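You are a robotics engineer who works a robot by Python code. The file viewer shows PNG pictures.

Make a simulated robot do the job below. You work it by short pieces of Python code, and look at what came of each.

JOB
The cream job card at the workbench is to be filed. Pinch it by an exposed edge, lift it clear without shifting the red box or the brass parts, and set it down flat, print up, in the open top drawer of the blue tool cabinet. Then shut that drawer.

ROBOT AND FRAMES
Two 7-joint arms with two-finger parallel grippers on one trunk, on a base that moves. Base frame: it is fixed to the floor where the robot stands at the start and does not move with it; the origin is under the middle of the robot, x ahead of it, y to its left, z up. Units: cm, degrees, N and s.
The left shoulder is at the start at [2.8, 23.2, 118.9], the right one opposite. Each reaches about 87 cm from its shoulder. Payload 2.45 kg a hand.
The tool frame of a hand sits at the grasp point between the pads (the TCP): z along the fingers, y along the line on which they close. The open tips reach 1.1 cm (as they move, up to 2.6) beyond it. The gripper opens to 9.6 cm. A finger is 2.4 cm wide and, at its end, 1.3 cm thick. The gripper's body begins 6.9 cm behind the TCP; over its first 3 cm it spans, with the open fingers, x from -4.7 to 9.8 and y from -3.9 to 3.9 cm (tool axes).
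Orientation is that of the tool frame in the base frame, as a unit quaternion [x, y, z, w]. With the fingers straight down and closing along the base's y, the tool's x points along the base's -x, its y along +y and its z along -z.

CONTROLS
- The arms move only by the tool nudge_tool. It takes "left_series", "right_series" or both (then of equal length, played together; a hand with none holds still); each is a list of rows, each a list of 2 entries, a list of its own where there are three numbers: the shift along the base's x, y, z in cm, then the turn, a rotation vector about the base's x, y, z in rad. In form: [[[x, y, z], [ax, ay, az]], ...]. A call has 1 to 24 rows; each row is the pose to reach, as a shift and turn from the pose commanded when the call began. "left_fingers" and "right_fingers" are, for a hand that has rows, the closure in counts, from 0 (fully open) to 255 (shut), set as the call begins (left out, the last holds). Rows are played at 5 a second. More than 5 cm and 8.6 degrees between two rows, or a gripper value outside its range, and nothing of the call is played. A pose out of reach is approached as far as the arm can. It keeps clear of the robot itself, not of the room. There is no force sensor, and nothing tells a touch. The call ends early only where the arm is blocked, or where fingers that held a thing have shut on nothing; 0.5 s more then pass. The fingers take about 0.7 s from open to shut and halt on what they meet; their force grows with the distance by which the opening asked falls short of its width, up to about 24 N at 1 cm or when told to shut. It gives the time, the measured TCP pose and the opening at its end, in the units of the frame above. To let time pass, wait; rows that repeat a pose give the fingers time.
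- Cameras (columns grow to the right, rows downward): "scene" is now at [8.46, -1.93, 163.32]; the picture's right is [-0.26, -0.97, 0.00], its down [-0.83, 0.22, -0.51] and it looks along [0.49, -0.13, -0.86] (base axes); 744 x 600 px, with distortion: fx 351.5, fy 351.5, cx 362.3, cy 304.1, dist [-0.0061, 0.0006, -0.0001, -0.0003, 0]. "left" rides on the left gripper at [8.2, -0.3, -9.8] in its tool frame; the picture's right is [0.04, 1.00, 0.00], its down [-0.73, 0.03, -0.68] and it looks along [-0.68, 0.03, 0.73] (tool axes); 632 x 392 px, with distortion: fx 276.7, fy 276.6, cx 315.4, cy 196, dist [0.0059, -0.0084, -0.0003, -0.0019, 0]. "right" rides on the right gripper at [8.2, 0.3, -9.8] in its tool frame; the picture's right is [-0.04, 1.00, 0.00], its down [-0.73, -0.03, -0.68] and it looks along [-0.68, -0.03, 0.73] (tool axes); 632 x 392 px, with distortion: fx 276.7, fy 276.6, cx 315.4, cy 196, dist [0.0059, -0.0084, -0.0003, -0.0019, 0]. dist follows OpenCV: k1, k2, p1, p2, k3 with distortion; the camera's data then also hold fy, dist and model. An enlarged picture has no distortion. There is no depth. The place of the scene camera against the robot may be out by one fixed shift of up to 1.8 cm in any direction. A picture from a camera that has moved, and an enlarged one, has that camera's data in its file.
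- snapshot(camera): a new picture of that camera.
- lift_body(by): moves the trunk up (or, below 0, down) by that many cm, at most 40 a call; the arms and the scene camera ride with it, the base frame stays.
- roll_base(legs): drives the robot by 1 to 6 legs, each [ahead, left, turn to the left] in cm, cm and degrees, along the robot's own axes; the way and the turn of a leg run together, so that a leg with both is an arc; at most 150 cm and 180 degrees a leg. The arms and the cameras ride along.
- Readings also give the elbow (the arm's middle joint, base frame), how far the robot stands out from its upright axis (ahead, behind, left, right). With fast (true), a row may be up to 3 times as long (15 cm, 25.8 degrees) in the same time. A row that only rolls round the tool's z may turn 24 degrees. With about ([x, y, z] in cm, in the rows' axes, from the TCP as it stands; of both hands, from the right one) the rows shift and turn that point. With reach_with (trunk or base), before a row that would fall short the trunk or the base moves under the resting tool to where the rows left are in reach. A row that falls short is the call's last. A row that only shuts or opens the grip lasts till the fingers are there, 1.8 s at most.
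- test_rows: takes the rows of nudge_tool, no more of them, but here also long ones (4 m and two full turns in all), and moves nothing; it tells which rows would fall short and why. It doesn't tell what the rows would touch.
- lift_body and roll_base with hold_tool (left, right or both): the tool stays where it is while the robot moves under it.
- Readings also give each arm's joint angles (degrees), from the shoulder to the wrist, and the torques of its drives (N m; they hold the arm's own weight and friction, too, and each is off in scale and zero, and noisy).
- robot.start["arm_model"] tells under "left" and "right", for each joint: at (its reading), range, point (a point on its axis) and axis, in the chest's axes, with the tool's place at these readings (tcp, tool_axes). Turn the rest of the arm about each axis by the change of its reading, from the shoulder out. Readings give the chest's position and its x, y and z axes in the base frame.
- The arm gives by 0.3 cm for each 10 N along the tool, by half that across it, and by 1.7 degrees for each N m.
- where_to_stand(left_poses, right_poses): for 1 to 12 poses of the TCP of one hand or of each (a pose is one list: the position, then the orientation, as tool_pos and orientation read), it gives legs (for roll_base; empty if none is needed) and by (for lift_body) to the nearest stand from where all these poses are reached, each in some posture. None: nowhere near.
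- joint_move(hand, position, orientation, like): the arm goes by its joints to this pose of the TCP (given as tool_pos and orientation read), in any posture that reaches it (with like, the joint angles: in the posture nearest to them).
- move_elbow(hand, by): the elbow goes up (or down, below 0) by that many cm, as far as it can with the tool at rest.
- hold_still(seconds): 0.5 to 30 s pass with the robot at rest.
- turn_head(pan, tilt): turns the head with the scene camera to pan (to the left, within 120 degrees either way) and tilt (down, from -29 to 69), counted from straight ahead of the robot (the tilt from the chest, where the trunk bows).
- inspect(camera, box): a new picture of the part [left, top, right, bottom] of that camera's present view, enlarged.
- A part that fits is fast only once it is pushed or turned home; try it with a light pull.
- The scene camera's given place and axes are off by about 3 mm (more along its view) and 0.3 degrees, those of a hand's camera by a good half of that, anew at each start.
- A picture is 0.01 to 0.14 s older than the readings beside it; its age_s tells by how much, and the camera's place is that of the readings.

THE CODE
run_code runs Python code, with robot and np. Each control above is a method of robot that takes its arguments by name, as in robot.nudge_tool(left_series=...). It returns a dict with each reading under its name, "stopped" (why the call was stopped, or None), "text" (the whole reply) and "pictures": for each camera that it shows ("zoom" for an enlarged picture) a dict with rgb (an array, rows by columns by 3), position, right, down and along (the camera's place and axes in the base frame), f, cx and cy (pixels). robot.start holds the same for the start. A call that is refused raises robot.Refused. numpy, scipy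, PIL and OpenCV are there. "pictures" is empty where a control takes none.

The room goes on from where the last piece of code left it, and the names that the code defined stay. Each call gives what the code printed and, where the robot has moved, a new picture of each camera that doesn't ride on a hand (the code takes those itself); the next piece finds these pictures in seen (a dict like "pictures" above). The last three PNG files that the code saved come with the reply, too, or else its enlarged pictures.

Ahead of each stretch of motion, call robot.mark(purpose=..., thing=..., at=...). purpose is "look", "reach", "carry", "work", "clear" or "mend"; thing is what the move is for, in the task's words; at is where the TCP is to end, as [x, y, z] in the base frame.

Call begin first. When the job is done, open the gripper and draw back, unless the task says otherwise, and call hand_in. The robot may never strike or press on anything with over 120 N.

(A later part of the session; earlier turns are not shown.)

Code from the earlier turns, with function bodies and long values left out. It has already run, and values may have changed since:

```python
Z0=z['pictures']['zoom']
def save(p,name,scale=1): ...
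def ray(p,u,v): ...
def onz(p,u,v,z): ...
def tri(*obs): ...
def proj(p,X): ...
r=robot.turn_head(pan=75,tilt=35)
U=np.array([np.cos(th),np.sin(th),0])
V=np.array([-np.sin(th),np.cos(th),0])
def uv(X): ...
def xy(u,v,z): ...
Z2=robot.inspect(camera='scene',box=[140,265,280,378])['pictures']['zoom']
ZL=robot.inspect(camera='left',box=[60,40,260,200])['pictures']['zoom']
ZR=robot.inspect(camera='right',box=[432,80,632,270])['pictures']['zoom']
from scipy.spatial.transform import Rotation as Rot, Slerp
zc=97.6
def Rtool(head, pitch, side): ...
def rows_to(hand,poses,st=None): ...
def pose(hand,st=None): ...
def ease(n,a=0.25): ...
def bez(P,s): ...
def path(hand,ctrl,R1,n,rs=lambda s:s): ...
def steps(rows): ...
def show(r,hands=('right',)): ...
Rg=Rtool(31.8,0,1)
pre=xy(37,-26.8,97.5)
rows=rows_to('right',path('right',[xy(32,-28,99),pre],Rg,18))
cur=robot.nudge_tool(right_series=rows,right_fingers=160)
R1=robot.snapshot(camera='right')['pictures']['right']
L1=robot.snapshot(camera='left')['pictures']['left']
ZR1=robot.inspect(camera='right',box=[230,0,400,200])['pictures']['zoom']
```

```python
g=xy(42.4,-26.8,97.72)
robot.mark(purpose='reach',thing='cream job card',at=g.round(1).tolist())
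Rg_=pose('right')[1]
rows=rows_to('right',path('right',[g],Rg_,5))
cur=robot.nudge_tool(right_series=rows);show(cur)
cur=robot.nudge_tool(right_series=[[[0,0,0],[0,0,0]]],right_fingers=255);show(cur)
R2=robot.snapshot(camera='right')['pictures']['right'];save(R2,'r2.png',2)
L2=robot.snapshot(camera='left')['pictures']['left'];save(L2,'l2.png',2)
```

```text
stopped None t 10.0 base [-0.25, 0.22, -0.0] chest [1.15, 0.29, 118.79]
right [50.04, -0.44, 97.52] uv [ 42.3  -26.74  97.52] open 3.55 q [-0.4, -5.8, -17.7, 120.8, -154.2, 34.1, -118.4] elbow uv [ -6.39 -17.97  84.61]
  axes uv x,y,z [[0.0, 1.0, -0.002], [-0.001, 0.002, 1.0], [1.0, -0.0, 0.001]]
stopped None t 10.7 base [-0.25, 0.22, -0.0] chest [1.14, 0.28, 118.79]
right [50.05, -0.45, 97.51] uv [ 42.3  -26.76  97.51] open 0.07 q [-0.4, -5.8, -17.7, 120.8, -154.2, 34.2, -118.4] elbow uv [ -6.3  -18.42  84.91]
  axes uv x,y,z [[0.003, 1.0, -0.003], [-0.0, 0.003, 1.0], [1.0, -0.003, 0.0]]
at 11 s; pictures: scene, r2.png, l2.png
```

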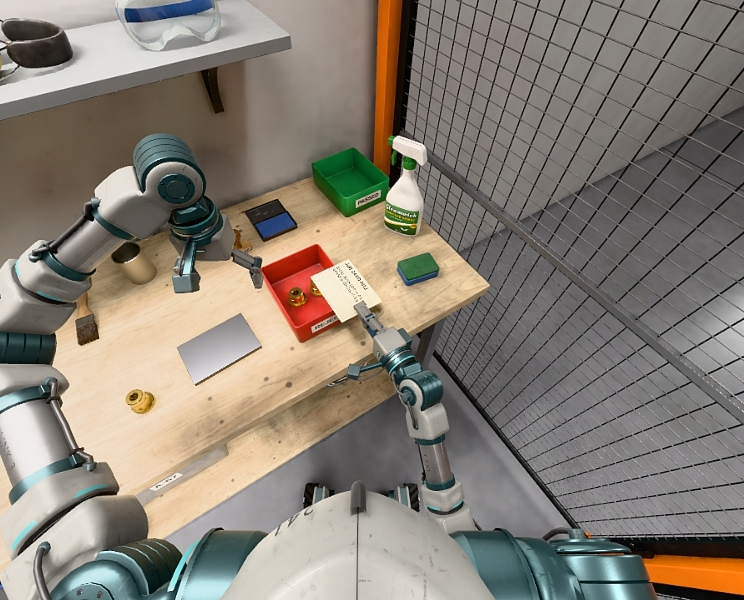

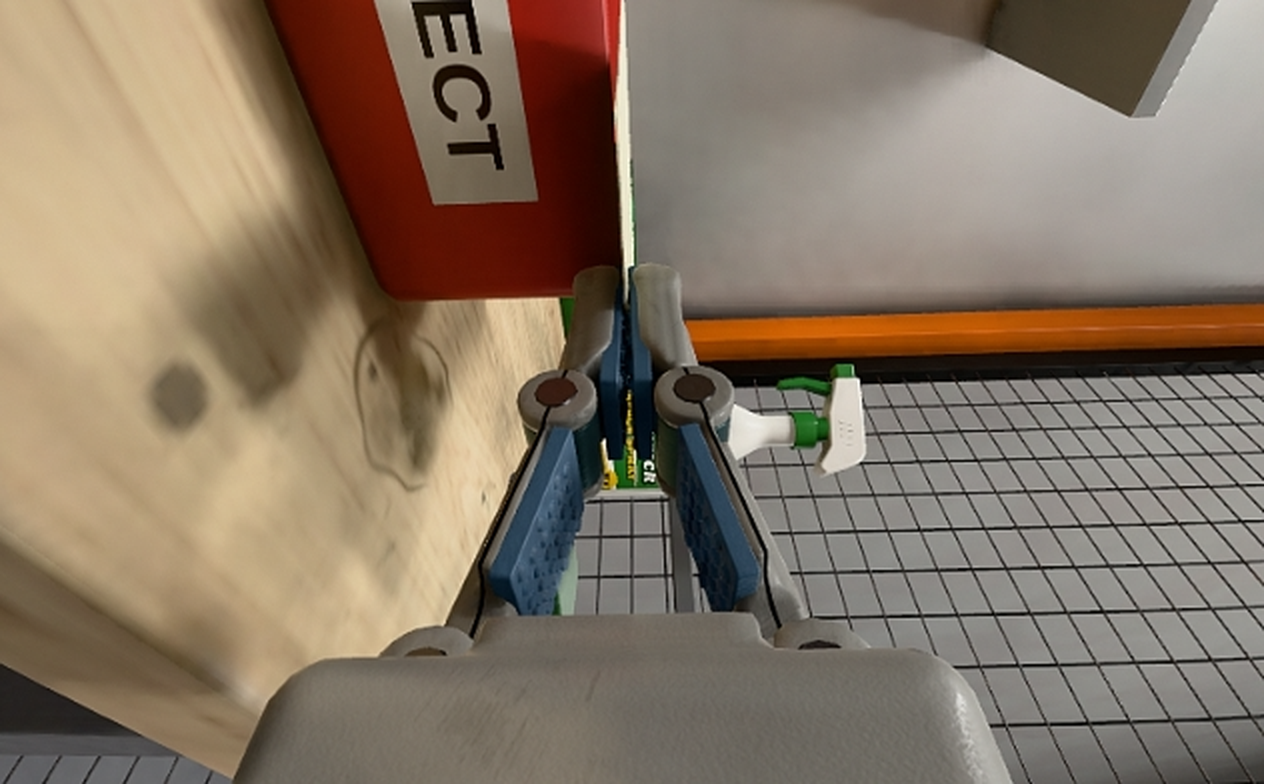

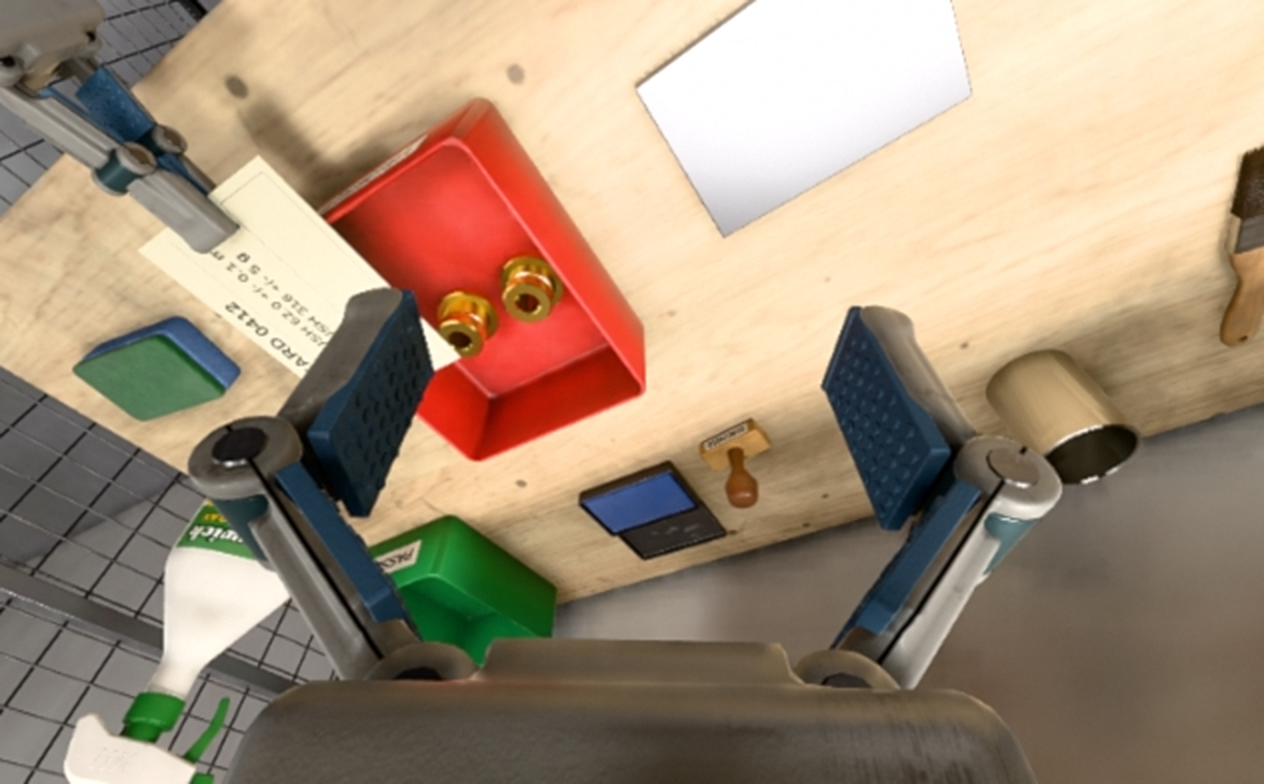

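```python
p,Rn=pose('right')
up=p+np.array([0,0,8.])
robot.mark(purpose='carry',thing='cream job card',at=up.round(1).tolist())
rows=rows_to('right',path('right',[up],Rn,6))
t=robot.test_rows(right_series=rows);print(t)
cur=robot.nudge_tool(right_series=rows);show(cur)
R3=robot.snapshot(camera='right')['pictures']['right'];save(R3,'r3.png',1)
S3=robot.snapshot(camera='scene')['pictures']['scene'];save(S3,'s3.png',1)
L3=robot.snapshot(camera='left')['pictures']['left'];save(L3,'l3.png',2)
print('wheels',onz(S3,305,485,12),onz(S3,418,485,12))
robot.mark(purpose='look',thing='way to the blue tool cabinet',at=up.round(1).tolist())
cur=robot.turn_head(pan=115,tilt=45)
```

```text
{'stopped': None, 'text': 'every row is in reach', 'every row is in reach': '', 'pictures': {}}
stopped None t 12.4 base [-0.25, 0.22, -0.0] chest [1.14, 0.19, 118.84]
right [50.06, -0.42, 105.61] uv [ 42.32 -26.74 105.61] open 0.07 q [5.6, -12.5, -16.1, 128.5, -161.0, 49.6, -114.1] elbow uv [ -1.44 -16.85  85.81]
  axes uv x,y,z [[0.002, 1.0, -0.004], [-0.001, 0.004, 1.0], [1.0, -0.002, 0.001]]
wheels [26.50888295 22.21694851 12.        ] [ 26.57143111 -21.52626198  12.        ]
at 15 s; pictures: scene, r3.png, s3.png, l3.png
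```

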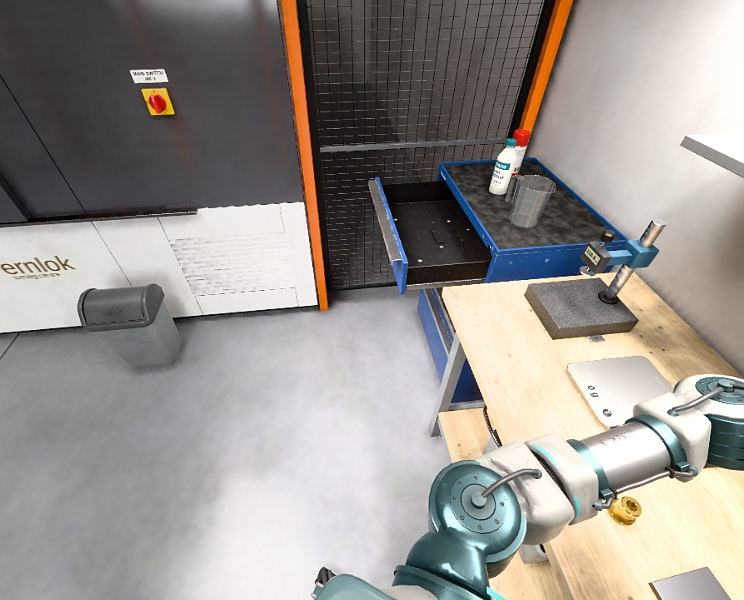

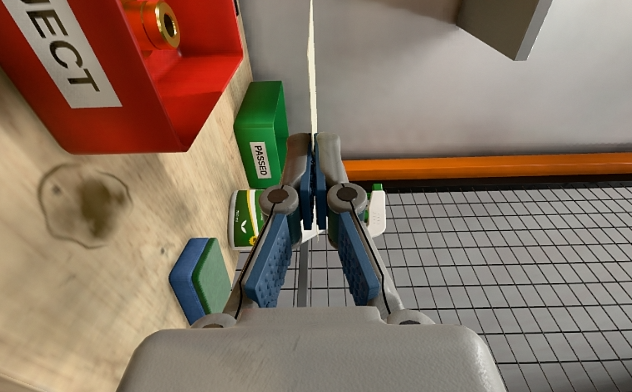

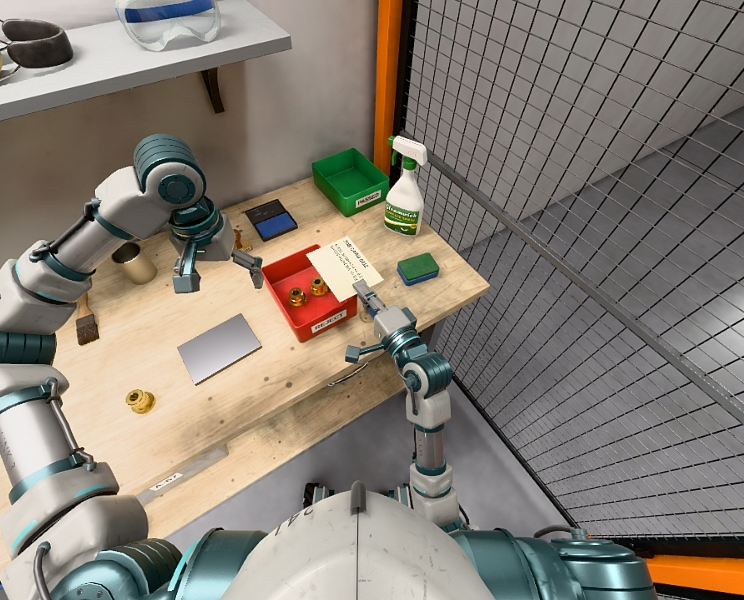

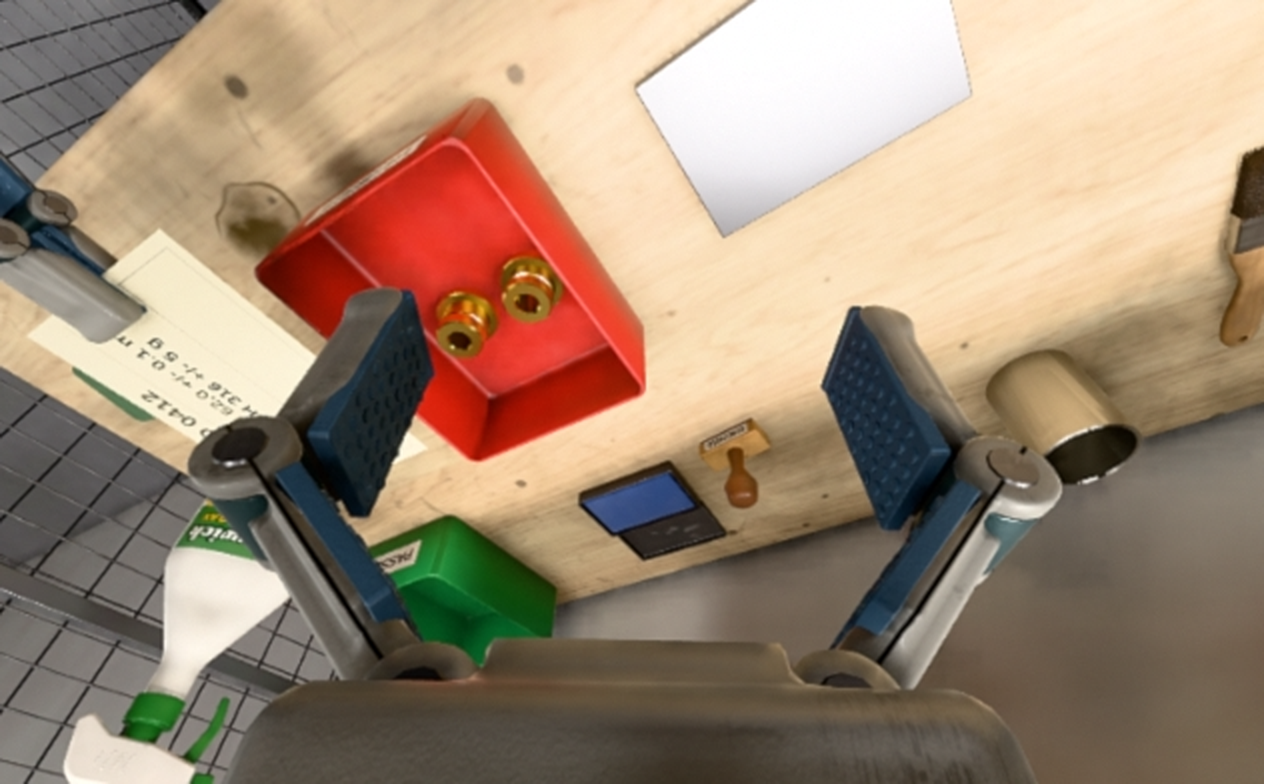

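```python
S4=seen['scene']
print('bin',uv(onz(S4,180,362,0)),uv(onz(S4,135,370,0)),'machine',uv(onz(S4,317,306,0)),uv(onz(S4,20,332,0)),'post',uv(onz(S4,325,310,0)),'leg',uv(onz(S4,433,436,0)))
print('gauge',uv(onz(S4,552,338,90)),uv(onz(S4,525,293,90)))
o,d=ray(S4,157,102);print('switch',uv(o+d*(172-o@V)/(d@V)))
Z4=robot.inspect(camera='scene',box=[350,150,540,303])['pictures']['zoom']
save((255*(Z4['rgb']/255.)**0.6).astype(np.uint8),'z4.png',1.5)
def leg(start,goal):
    x,y,h=start;X,Y,H=goal;t=np.radians(H-h);a=np.radians(h)+t/2
    d=np.array([[np.cos(a),np.sin(a)],[-np.sin(a),np.cos(a)]])@np.array([X-x,Y-y])/np.sinc(t/2/np.pi)
    return [round(float(d[0]),1),round(float(d[1]),1),round(float(H-h),1)]
m=[*xy(-9,14,0)[:2],76.8];e=[*xy(-8,102,0)[:2],76.8]
legs=[leg(cur['robot x, y, heading'],m),leg(m,e)];print(legs)
# test the poses at the cabinet as if standing there
def asif(p,R,stand,lift=0):
    b=cur['robot x, y, heading'];Q=Rot.from_euler('z',b[2]-stand[2],degrees=True)
    return Q.apply(np.array(p)-[stand[0],stand[1],0])+[b[0],b[1],-lift],Q*R
for lift in (0,8,14):
    ps=[asif(xy(43,130,106),Rtool(121.8,20,1),e,lift),asif(xy(43,136,89.4),Rtool(121.8,25,1),e,lift),asif(xy(43,131,89),Rtool(121.8,40,1),e,lift)]
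    print(lift,robot.test_rows(right_series=rows_to('right',ps))['text'])
```

```text
bin [-88.49 139.46   0.  ] [-112.42  136.8     0.  ] machine [ -9.2  175.32   0.  ] [-193.49  174.8     0.  ] post [ -4.09 170.99   0.  ] leg [44.21 79.64  0.  ]
gauge [61.17 64.56 90.  ] [61.78 82.81 90.  ]
switch [-60.6  172.   124.32]
[[-7.8, 15.8, 76.8], [62.9, 61.5, 0.0]]
0 every row is in reach
8 every row is in reach
14 every row is in reach
at 15 s; pictures: scene, z4.png
```

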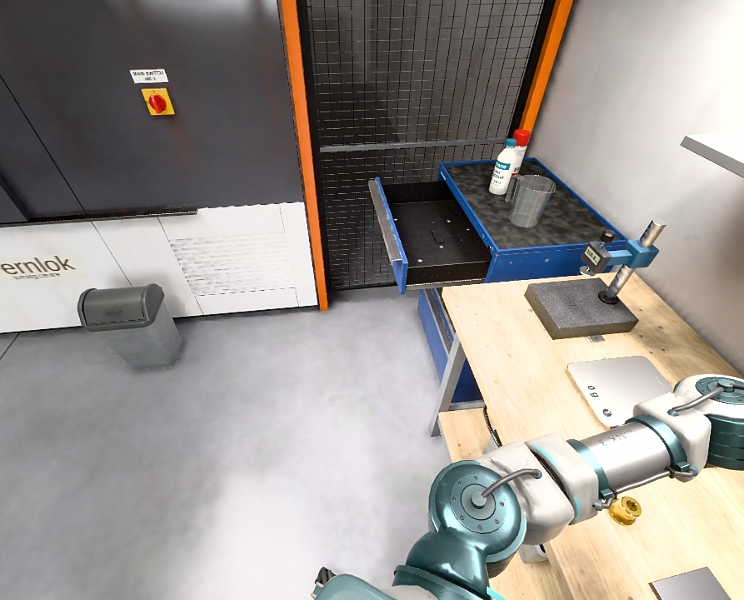

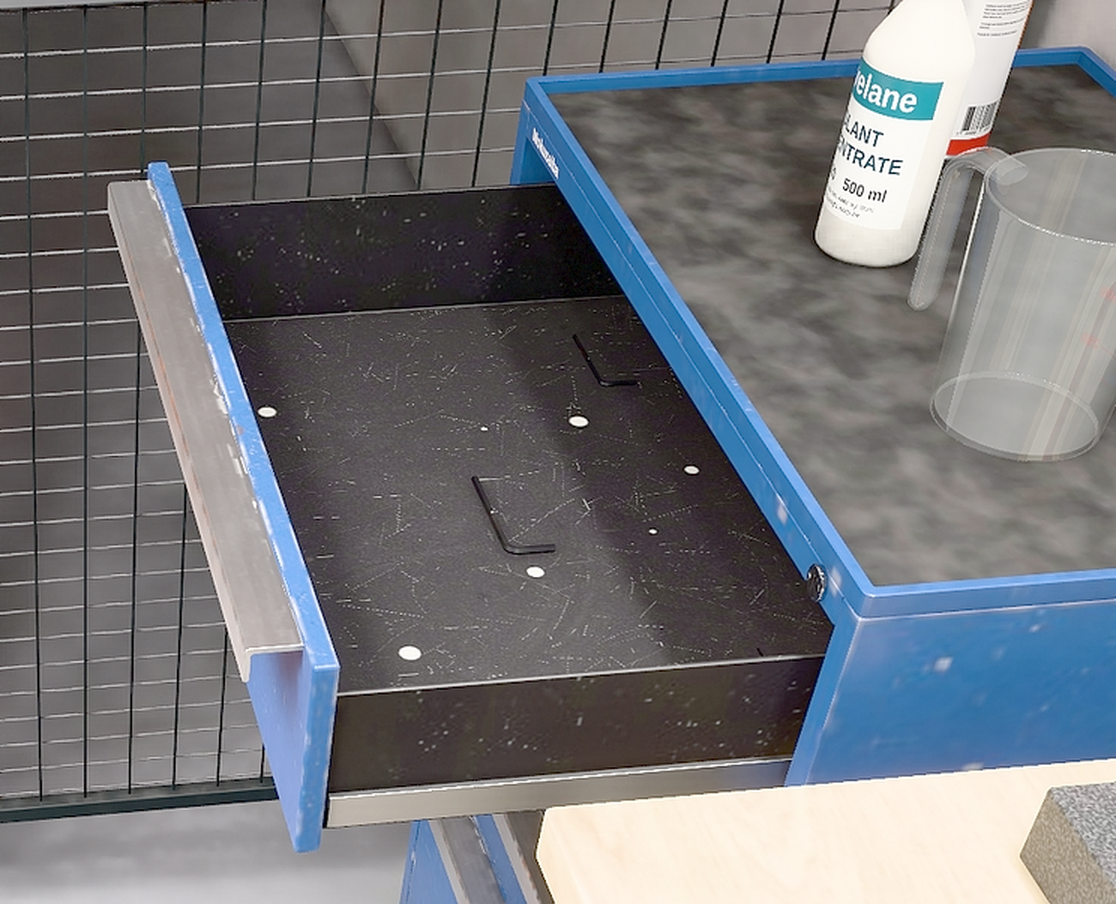

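```python
robot.mark(purpose='carry',thing='cream job card',at=xy(27.7,137,115.6).round(1).tolist())
cur=robot.lift_body(by=10);show(cur,('right','left'))
cur=robot.roll_base(legs=legs);show(cur,('right','left'));print(cur['text'])
b=cur['robot x, y, heading'];print(uv([b[0],b[1],0]))
robot.mark(purpose='look',thing='open top drawer',at=cur['right_tool_pos'])
cur=robot.turn_head(pan=-18,tilt=55)
```

```text
stopped None t 16.5 base [-0.26, 0.22, -0.0] chest [0.49, 0.21, 128.82]
right [50.15, -0.43, 115.6] uv [ 42.4  -26.79 115.6 ] open 0.07 q [6.8, -6.0, -19.3, 127.3, -163.7, 47.1, -105.0] elbow uv [ -2.54 -20.61  95.42]
  axes uv x,y,z [[0.001, 1.0, -0.003], [-0.0, 0.003, 1.0], [1.0, -0.001, 0.0]]
left [45.03, 22.74, 126.29] uv [ 50.25  -4.4  126.29] open 9.6 q [97.4, 45.5, -68.0, 102.1, 101.5, -115.2, 60.3] elbow uv [ 47.89  24.23 133.1 ]
  axes uv x,y,z [[-0.85, 0.527, 0.004], [0.527, 0.85, -0.002], [-0.004, 0.0, -1.0]]
stopped None t 25.0 base [-59.49, 82.44, 77.2] chest [-59.63, 83.07, 128.7]
right [-48.2, 131.21, 115.72] uv [ 28.18 136.91 115.72] open 0.07 q [6.8, -6.1, -19.3, 127.3, -163.8, 47.2, -105.0] elbow uv [12.33 94.78 95.63]
  axes uv x,y,z [[-0.975, 0.221, -0.003], [-0.003, -0.0, 1.0], [0.221, 0.975, 0.001]]
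left [-72.02, 131.25, 126.47] uv [  7.95 149.5  126.47] open 9.6 q [97.5, 45.5, -67.9, 102.3, 101.5, -115.2, 60.4] elbow uv [-20.41 153.33 133.3 ]
  axes uv x,y,z [[-0.7, -0.715, 0.001], [-0.715, 0.7, -0.002], [0.0, -0.002, -1.0]]
time_s: 25.0
left_tool_pos: [-72.02, 131.25, 126.47]
left_orientation: [-0.625, 0.78, -0.001, 0.0]
left_opening: 9.6
left_joint angles: [97.5, 45.5, -67.9, 102.3, 101.5, -115.2, 60.4]
left_joint torques: [17.02, -1.32, 6.87, -1.92, 0.23, 0.27, -0.06]
left_elbow: [-98.14, 119.56, 133.3]
right_tool_pos: [-48.2, 131.21, 115.72]
right_orientation: [-0.118, 0.697, 0.698, -0.116]
right_opening: 0.07
right_joint angles: [6.8, -6.1, -19.3, 127.3, -163.8, 47.2, -105.0]
right_joint torques: [10.65, -4.5, -1.17, 6.13, 0.17, -1.13, -0.19]
right_elbow: [-39.46, 87.05, 95.63]
trunk travel left (down, up): [-45.6, 11.0]
robot x, y, heading: [-59.49, 82.44, 77.2]
stands out: [52.9, 29.7, 53.8, 29.1]
chest position: [-59.63, 83.07, 128.7]
chest axes: [[0.2193, 0.9756, -0.0091], [-0.9757, 0.2193, -0.0018], [0.0003, 0.0093, 1.0]]
head pan, tilt: [115.1, 45.0]
[ -7.12 101.41   0.  ]
at 28 s; pictures: scene
```

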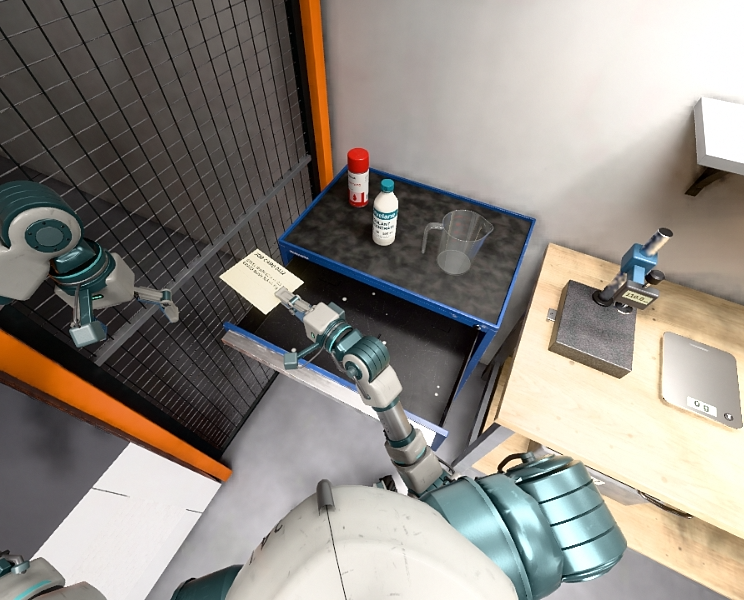

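```python
S5=seen['scene']
def gam(p,g=0.6): return (255*(p['rgb']/255.)**g).astype(np.uint8)
Z5=robot.inspect(camera='scene',box=[210,215,520,465])['pictures']['zoom'];save(gam(Z5),'z5.png',2)
R5=robot.snapshot(camera='right')['pictures']['right'];save(gam(R5),'r5.png',2)
L5=robot.snapshot(camera='left')['pictures']['left'];save(gam(L5),'l5.png',2)
```

```text
at 28 s; pictures: z5.png, r5.png, l5.png
```

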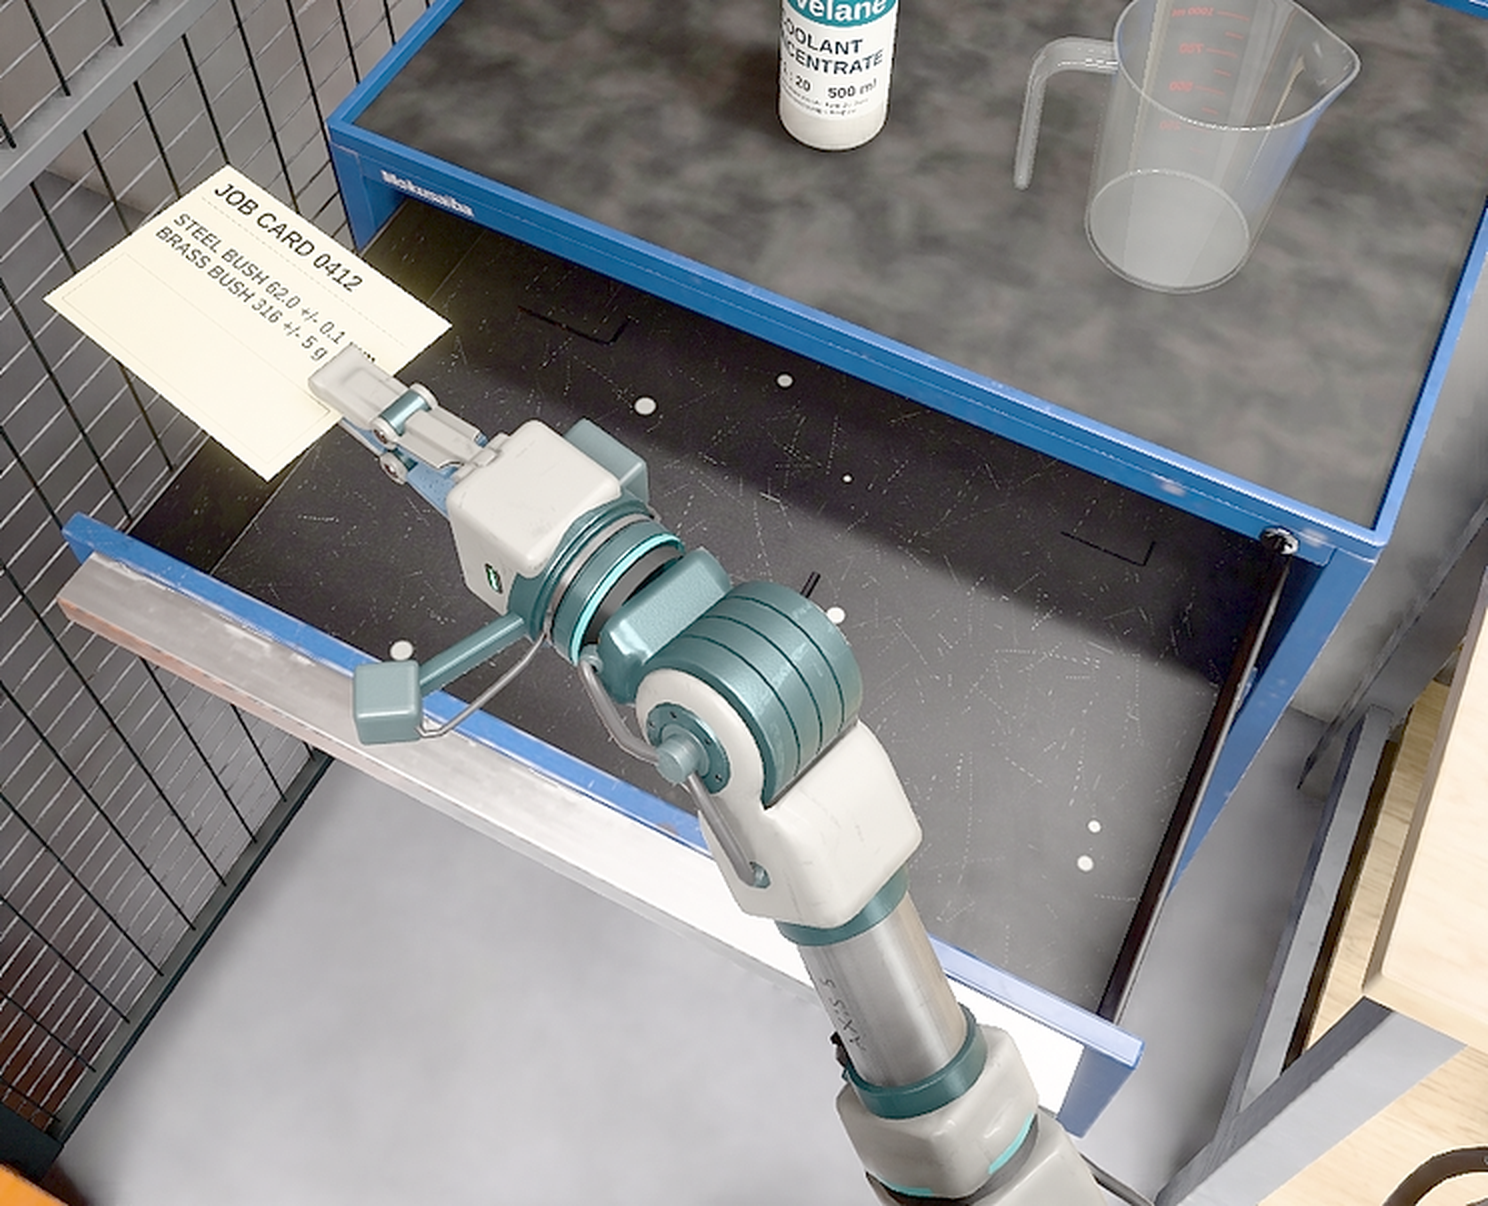

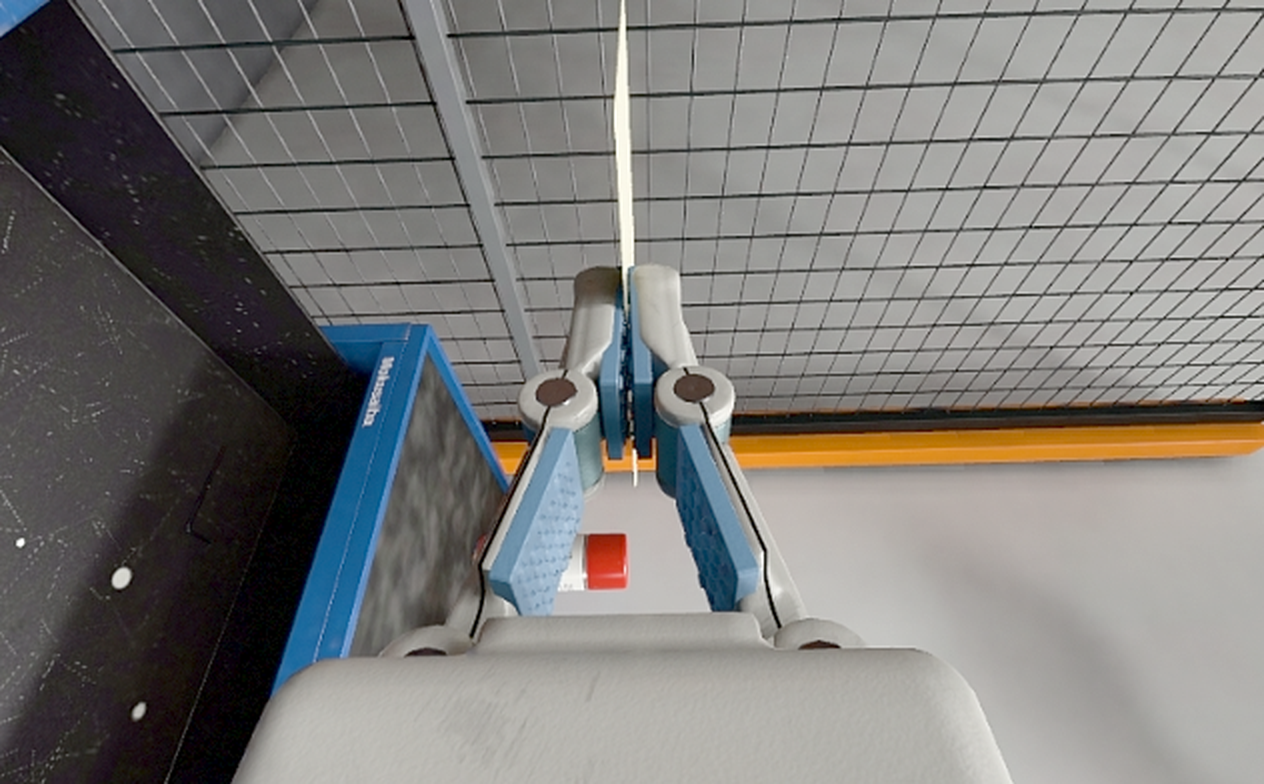

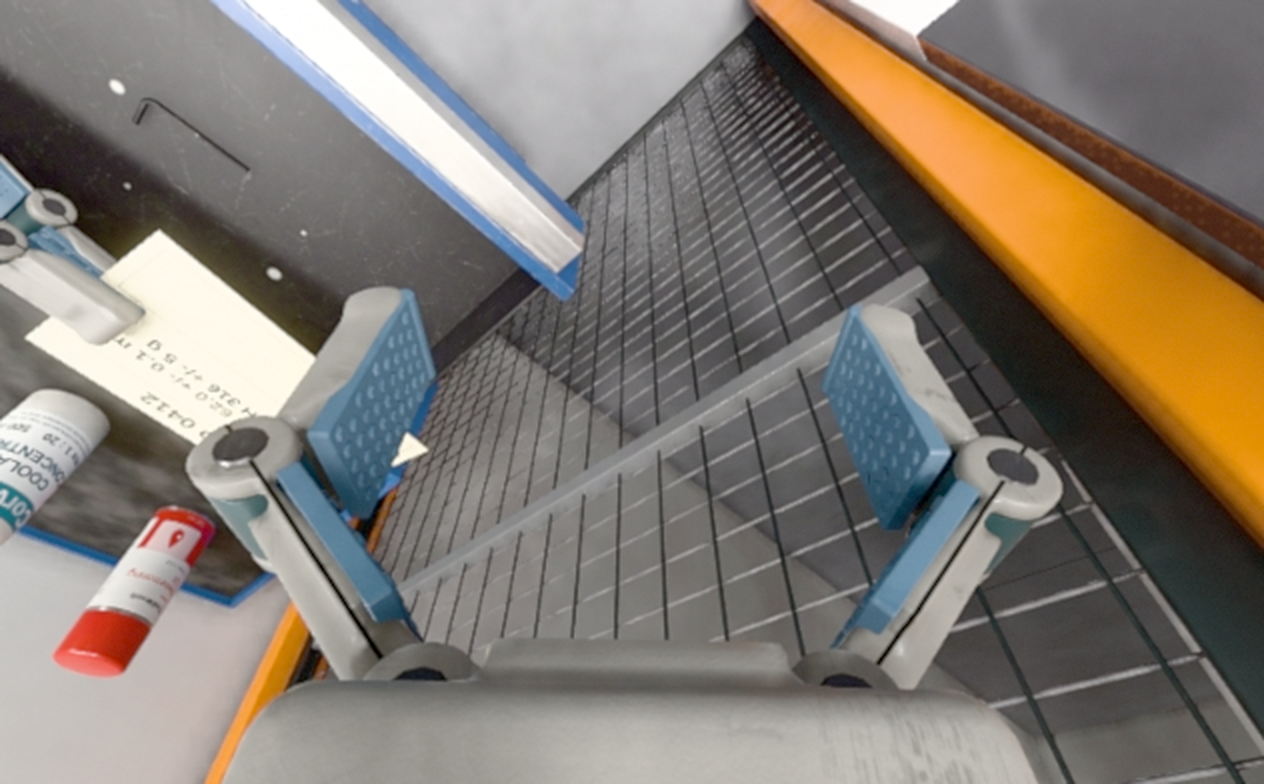

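```python
def px(p,a,b,s): return (p,(a+.5)/s-.5,(b+.5)/s-.5)
F=dict(
 dotA=[px(Z5,645,405,2),px(R5,121,578,2),px(L5,273,273,2),px(Z4,578,421,1.5),px(Z2,592,283,1.5)],
 dotB=[px(Z5,784,380,2),px(R5,139,711,2),px(Z4,691,469,1.5),px(Z2,768,288,1.5)],
 dotS=[px(R5,20,542,2),px(L5,303,232,2),px(Z4,484,429,1.5),px(Z2,463,342,1.5)],
 dotK=[px(Z5,835,615,2),px(L5,117,87,2),px(Z4,535,572,1.5),px(Z2,613,499,1.5)],
 dotF=[px(Z5,402,650,2),px(Z4,267,412,1.5),px(Z2,122,441,1.5)],
 cabFL=[px(Z5,326,120,2),px(R5,429,324,2),px(Z4,527,79,1.5)],
 cabFR=[px(Z5,1385,546,2),px(Z4,865,597,1.5)],
 frontL=[px(Z5,62,530,2),px(Z4,148,164,1.5)],
 frontLin=[px(Z5,78,513,2),px(Z4,166,162,1.5),px(L5,564,301,2)],
 frontRin=[px(Z5,1144,1041,2),px(Z4,339,665,1.5)],
 handleL=[px(Z5,58,596,2),px(Z4,108,184,1.5)],
 keyend=[px(L5,248,170,2),px(Z4,475,478,1.5)],
 keycorner=[px(L5,147,99,2),px(Z4,511,551,1.5)])
for n,o in F.items():
    X,e=tri(*o);print(n,uv(X),e)
for n in ('dotA','dotS'):
    X,e=tri(*[o for o in F[n] if o[0] is R5 or o[0] is L5]);print('hand only',n,uv(X),e)
# fit the scene camera's fixed shift
from scipy.optimize import least_squares
F0=dict(nl=[px(ZL,494,183,2),px(ZR,819,186,2),(Z0,470,422)],fl=[px(ZL,978,670,2),px(ZR,874,538,2),(Z0,296,262)],kn=[px(ZL,433,19,2),px(ZR,518,33,2),(Z0,581,484)])
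hd={id(Z0):0,id(Z2):0,id(Z4):0,id(Z5):77.2}
def fix(p,s,h=None):
    if h is None:
        if id(p) not in hd: return p
        h=hd[id(p)]
    q=dict(p);q['position']=p['position']+Rot.from_euler('z',h,degrees=True).apply(s);return q
def res(s):
    out=[]
    for o in list(F.values())[:6]+list(F0.values()):
        rs=[ray(fix(p,s),a,b) for p,a,b in o];Ms=[np.eye(3)-np.outer(d,d) for _,d in rs]
        X=np.linalg.solve(sum(Ms),sum(M@r[0] for M,r in zip(Ms,rs)))
        for M,r in zip(Ms,rs): out+=list(M@(X-r[0]))
    return out
sol=least_squares(res,np.zeros(3));sh=sol.x;print(sh,np.std(sol.fun))
for n,o in F.items():
    X,e=tri(*[(fix(p,sh),a,b) for p,a,b in o]);print(n,uv(X),e)
```

```text
dotA [ 55.84 140.72  80.24] [0.44, 0.58, 0.67, 0.46, 0.36]
dotB [ 62.37 133.34  80.28] [0.23, 0.73, 0.35, 0.18]
dotS [ 48.28 140.53  80.23] [0.45, 0.58, 0.57, 0.46]
dotK [ 47.3  122.27  80.37] [0.26, 0.81, 0.31, 0.24]
dotF [ 32.8  144.98  80.58] [0.03, 0.05, 0.08]
cabFL [ 55.99 163.55  96.89] [0.3, 0.48, 0.39]
cabFR [55.7  95.14 97.69] [0.07, 0.07]
frontL [ 25.54 160.31  93.69] [0.03, 0.03]
frontLin [ 26.64 160.45  93.38] [0.32, 0.43, 0.71]
frontRin [27.13 97.48 93.83] [0.05, 0.05]
handleL [ 22.17 157.85  93.46] [0.09, 0.09]
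keyend [ 45.68 133.68  80.57] [0.61, 0.61]
keycorner [ 45.93 124.55  80.53] [0.56, 0.56]
hand only dotA [ 55.18 140.54  80.05] [0.03, 0.03]
hand only dotS [ 47.85 140.44  79.96] [0.06, 0.06]
[-0.13237005 -0.10524268 -1.21341472] 0.09988023085254953
dotA [ 55.86 140.6   79.46] [0.17, 0.13, 0.15, 0.07, 0.06]
dotB [ 62.25 133.13  79.48] [0.09, 0.03, 0.11, 0.12]
dotS [ 48.42 140.51  79.37] [0.12, 0.17, 0.12, 0.05]
dotK [ 47.21 122.02  79.52] [0.16, 0.21, 0.07, 0.04]
dotF [ 32.62 144.72  79.53] [0.13, 0.05, 0.11]
cabFL [ 55.48 162.84  96.55] [0.25, 0.27, 0.16]
cabFR [55.5  94.99 96.61] [0.14, 0.14]
frontL [ 25.39 160.02  92.63] [0.1, 0.1]
frontLin [ 26.76 160.58  92.2 ] [0.33, 0.19, 0.31]
frontRin [26.99 97.33 92.75] [0.02, 0.02]
handleL [ 22.03 157.57  92.4 ] [0.16, 0.16]
keyend [ 45.79 133.53  79.74] [0.18, 0.18]
keycorner [ 46.   124.32  79.76] [0.13, 0.13]
at 28 s; pictures: none, as the robot has not moved
```

```python
hov=xy(42.5,138.5,99)
robot.mark(purpose='carry',thing='cream job card',at=hov.round(1).tolist())
cur=robot.move_elbow(hand='right',by=13);show(cur)
Rp=Rtool(121.8,25,1)
if cur['right_elbow'][2]>105:
    rows=rows_to('right',path('right',[xy(42.5,137.5,113),hov],Rp,12))
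    t=robot.test_rows(right_series=rows)['text'];print(steps(rows),t)
    if t.startswith('every'):
        cur=robot.nudge_tool(right_series=rows);show(cur)
R6=robot.snapshot(camera='right')['pictures']['right'];save(gam(R6),'r6.png',2)
L6=robot.snapshot(camera='left')['pictures']['left'];save(gam(L6),'l6.png',2)
```

```text
stopped None t 28.6 base [-59.48, 82.43, 77.2] chest [-59.64, 83.09, 128.66]
right [-48.18, 131.21, 115.67] uv [ 28.19 136.9  115.67] open 0.07 q [2.9, -19.7, -11.9, 127.4, -157.7, 52.2, -123.8] elbow uv [ 5.13 98.23 97.07]
  axes uv x,y,z [[-0.976, 0.219, -0.002], [-0.002, -0.001, 1.0], [0.219, 0.976, 0.001]]
at 29 s; pictures: scene, r6.png, l6.png
```

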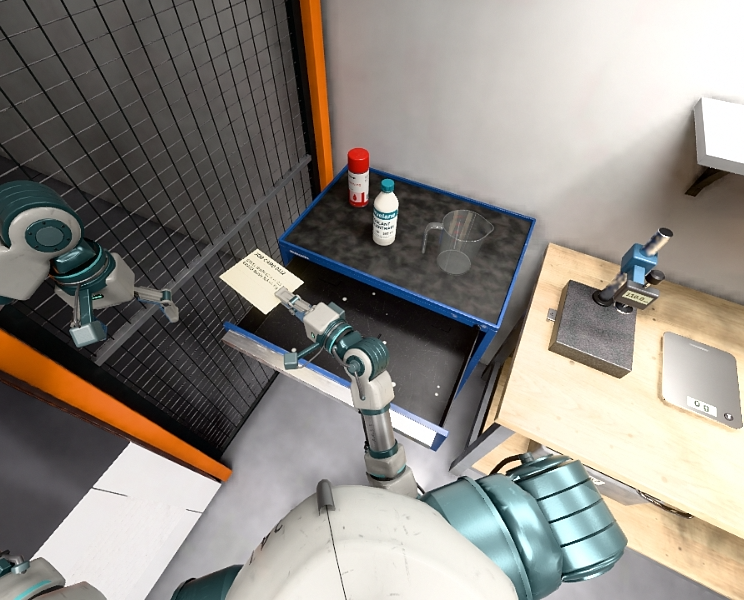

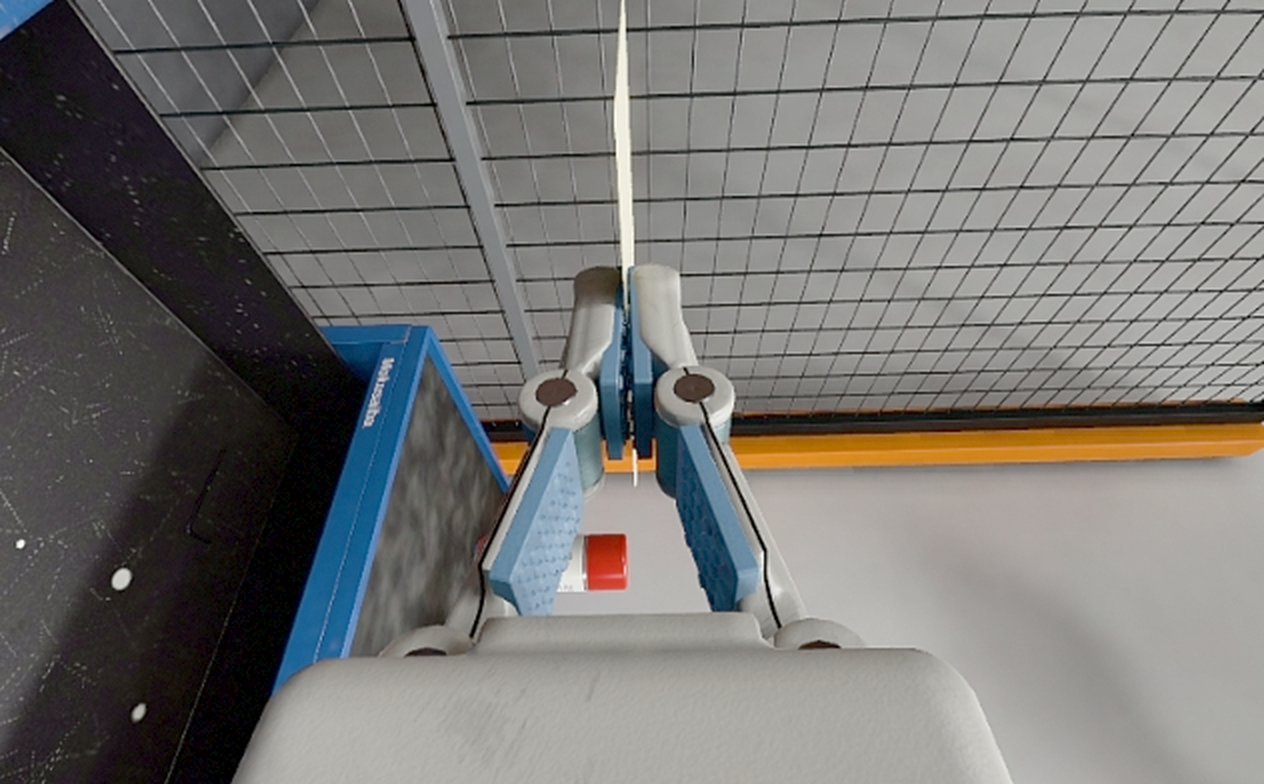

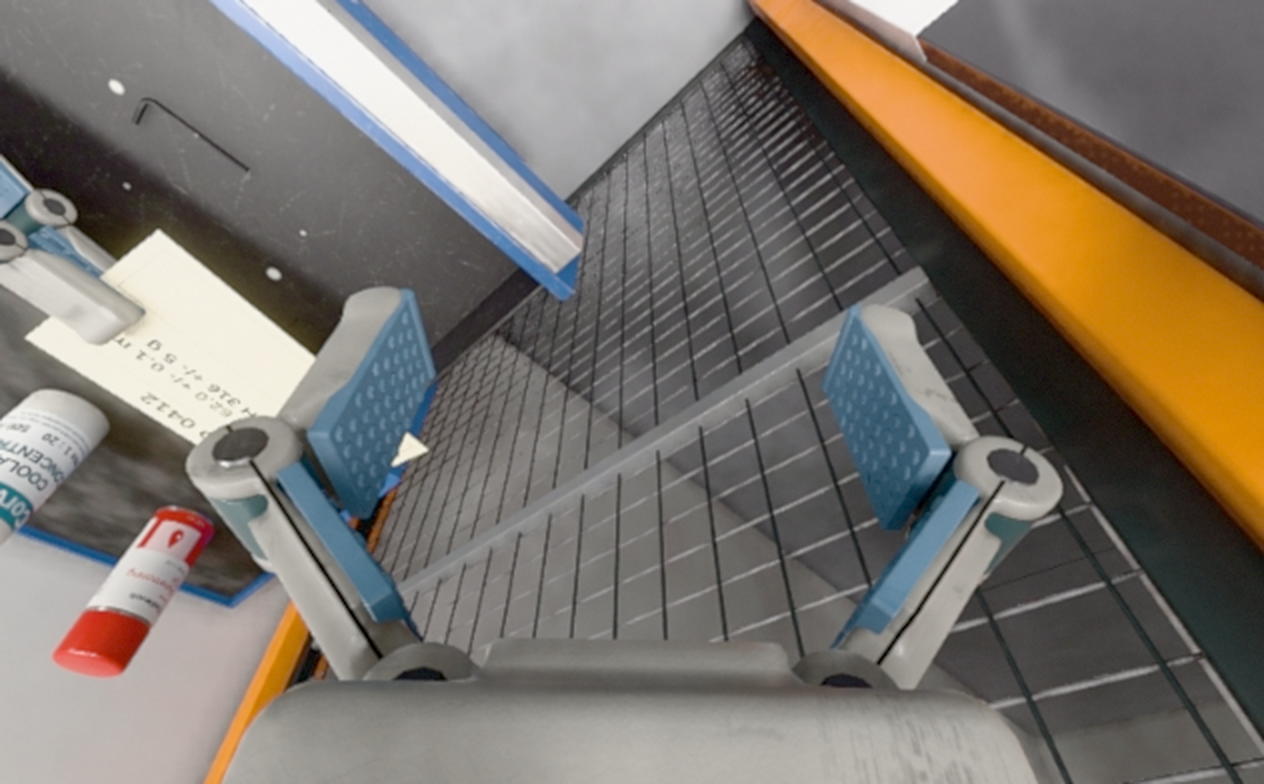

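```python
AM=robot.start['arm_model']
def fk(hand,q,st=None):
    st=st or cur;m=AM[hand];R=np.eye(3);t=np.zeros(3);pts=[]
    for i in range(7):
        p=np.array(m['point'][i]);a=np.array(m['axis'][i]);a=a/np.linalg.norm(a)
        pts.append(R@p+t)
        Ri=Rot.from_rotvec(a*np.radians(q[i]-m['at'][i])).as_matrix()
        t=t+R@(p-Ri@p);R=R@Ri
    C=np.array(st['chest axes']).T;c=np.array(st['chest position'])
    return C@(R@np.array(m['tcp'])+t)+c,Rot.from_matrix(C@R@np.array(m['tool_axes']).T),[C@p+c for p in pts]
q0=np.array(cur['right_joint angles']);P,Rr,pts=fk('right',q0)
print(uv(P),(Rr*pose('right')[1].inv()).magnitude(),[uv(p).tolist() for p in pts])
def ik(hand,p,R,seed,ez=None,st=None):
    def f(q):
        P,Q,pts=fk(hand,q,st)
        r=list(P-p)+list(30*(Q*R.inv()).as_rotvec())+list(0.002*(q-seed))
        if ez is not None: r.append(0.5*(pts[3][2]-ez))
        return r
    s=least_squares(f,seed);return s.x,np.linalg.norm(s.fun[:6])
fin=xy(42.5,139,86)
for name,pp,RR in (('hov',hov,Rp),('fin',fin,Rp),('fin40',xy(42.5,136,86),Rtool(121.8,40,1))):
    q=np.array([40,20,-30,80,-160,40,-100.])
    for ez in (102,105,108,111,114,117,120,124):
        q,e_=ik('right',pp,RR,q,ez);print(name,ez,q.round(0),round(e_,2),uv(fk('right',q)[2][3]))
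```

```text
[ 27.97 136.62 115.85] 0.00514917258962764 [[5.69, 91.8, 128.79], [10.76, 86.82, 128.8], [8.6, 89.56, 119.11], [5.22, 98.46, 96.85], [11.4, 105.7, 101.49], [23.44, 116.46, 115.75], [24.64, 121.83, 115.77]]
hov 102 [  29.   24.  -29.   92. -124.   43. -113.] 0.0 [ 32.14  90.23 102.  ]
hov 105 [  34.   32.  -41.   92. -121.   35. -105.] 0.0 [ 35.59  88.83 105.  ]
hov 108 [  41.   37.  -53.   92. -121.   28.  -97.] 0.0 [ 38.19  88.24 108.  ]
hov 111 [  48.   40.  -64.   92. -122.   22.  -88.] 0.0 [ 40.23  88.2  111.  ]
hov 114 [  56.   42.  -76.   92. -128.   16.  -77.] 0.0 [ 41.82  88.58 114.  ]
hov 117 [  64.   43.  -88.   92. -140.   12.  -58.] 0.0 [ 43.03  89.33 116.99]
hov 120 [  72.   43. -100.   92. -168.    9.  -24.] 0.01 [ 43.87  90.43 119.99]
hov 124 [  83.   40. -116.   92. -214.   11.   31.] 0.01 [ 44.41  92.47 123.98]
fin 102 [  30.   24.  -44.   71. -100.   22. -137.] 0.0 [ 31.98  91.13 102.  ]
fin 105 [  38.   29.  -60.   71.  -91.   13. -134.] 0.0 [ 35.32  91.02 105.  ]
fin 108 [  46.   32.  -76.   71.  -73.    5. -141.] 0.0 [ 37.78  91.73 107.99]
fin 111 [  55.   33.  -91.   71. -115.   -4.  -88.] 0.02 [ 39.61  93.08 111.03]
fin 114 [  63.   32. -107.   71.  -92.  -11. -102.] 0.0 [ 40.78  94.99 114.  ]
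fin 117 [  71.   29. -122.   71.  -82.  -19. -100.] 0.0 [ 41.3   97.56 117.  ]
fin 120 [  79.   23. -138.   71.  -74.  -29.  -95.] 0.0 [ 40.92 100.97 120.  ]
fin 124 [  87.    5. -170.   71.  -57.  -48.  -81.] 0.01 [ 36.53 109.18 123.98]
fin40 102 [  29.   25.  -39.   79. -126.   42. -114.] 0.0 [ 32.15  90.2  102.  ]
fin40 105 [  36.   31.  -53.   79. -122.   34. -106.] 0.0 [ 35.51  89.65 105.  ]
fin40 108 [  44.   35.  -67.   79. -119.   27.  -98.] 0.0 [ 38.05  89.89 108.  ]
fin40 111 [  52.   37.  -81.   79. -119.   21.  -89.] 0.0 [ 40.    90.69 111.  ]
fin40 114 [  60.   37.  -94.   79. -122.   15.  -77.] 0.0 [ 41.44  91.97 114.  ]
fin40 117 [  68.   36. -108.   79. -136.    9.  -54.] 0.0 [ 42.38  93.73 116.99]
fin40 120 [  76.   33. -121.   79. -184.    6.    3.] 0.02 [ 42.78  95.96 119.96]
fin40 124 [  86.   26. -140.   79. -235.   13.   68.] 0.01 [ 42.19 100.09 123.99]
at 29 s; pictures: none, as the robot has not moved
```

```python
hov=xy(42.5,138.5,102)
qh,_=ik('right',hov,Rp,np.array([41,37,-53,92,-121,28,-97.]),110);print(qh.round(1))
ok=True
for s in np.linspace(0,1,9):
    P,Q,pts=fk('right',q0+(qh-q0)*s)
    cs=np.array([uv(P+Q.apply([a,0,15.2])) for a in (-5.3,5.3)])
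    print(uv(P),'card',cs.round(0).tolist(),'elbow',uv(pts[3]).round(0),'wrist',uv(pts[5]).round(0))
    if cs[:,2].min()<94 or cs[:,0].max()>58: ok=False
print(ok)
```

```text
[  45.1   39.   -55.5   94.8 -122.    29.4  -91.3]
[ 27.97 136.62 115.85] card [[36.0, 150.0, 116.0], [26.0, 153.0, 116.0]] elbow [ 5. 98. 97.] wrist [ 23. 116. 116.]
[ 25.55 139.36 116.63] card [[32.0, 154.0, 117.0], [22.0, 155.0, 117.0]] elbow [10. 98. 96.] wrist [ 24. 119. 116.]
[ 23.71 141.39 116.05] card [[29.0, 157.0, 117.0], [18.0, 156.0, 116.0]] elbow [15. 97. 96.] wrist [ 24. 121. 116.]
[ 22.93 142.76 114.33] card [[27.0, 158.0, 114.0], [16.0, 157.0, 113.0]] elbow [20. 96. 97.] wrist [ 25. 122. 115.]
[ 23.58 143.49 111.79] card [[26.0, 159.0, 111.0], [16.0, 158.0, 110.0]] elbow [25. 95. 99.] wrist [ 27. 123. 114.]
[ 25.9  143.54 108.85] card [[29.0, 159.0, 106.0], [18.0, 157.0, 106.0]] elbow [ 29.  94. 101.] wrist [ 29. 124. 113.]
[ 29.93 142.83 105.97] card [[33.0, 158.0, 102.0], [23.0, 156.0, 102.0]] elbow [ 33.  92. 103.] wrist [ 33. 123. 112.]
[ 35.56 141.2  103.57] card [[39.0, 156.0, 98.0], [29.0, 155.0, 98.0]] elbow [ 37.  90. 107.] wrist [ 37. 122. 111.]
[ 42.5 138.5 102. ] card [[48.0, 152.0, 96.0], [37.0, 152.0, 96.0]] elbow [ 40.  88. 110.] wrist [ 42. 120. 111.]
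True
at 29 s; pictures: none, as the robot has not moved
```

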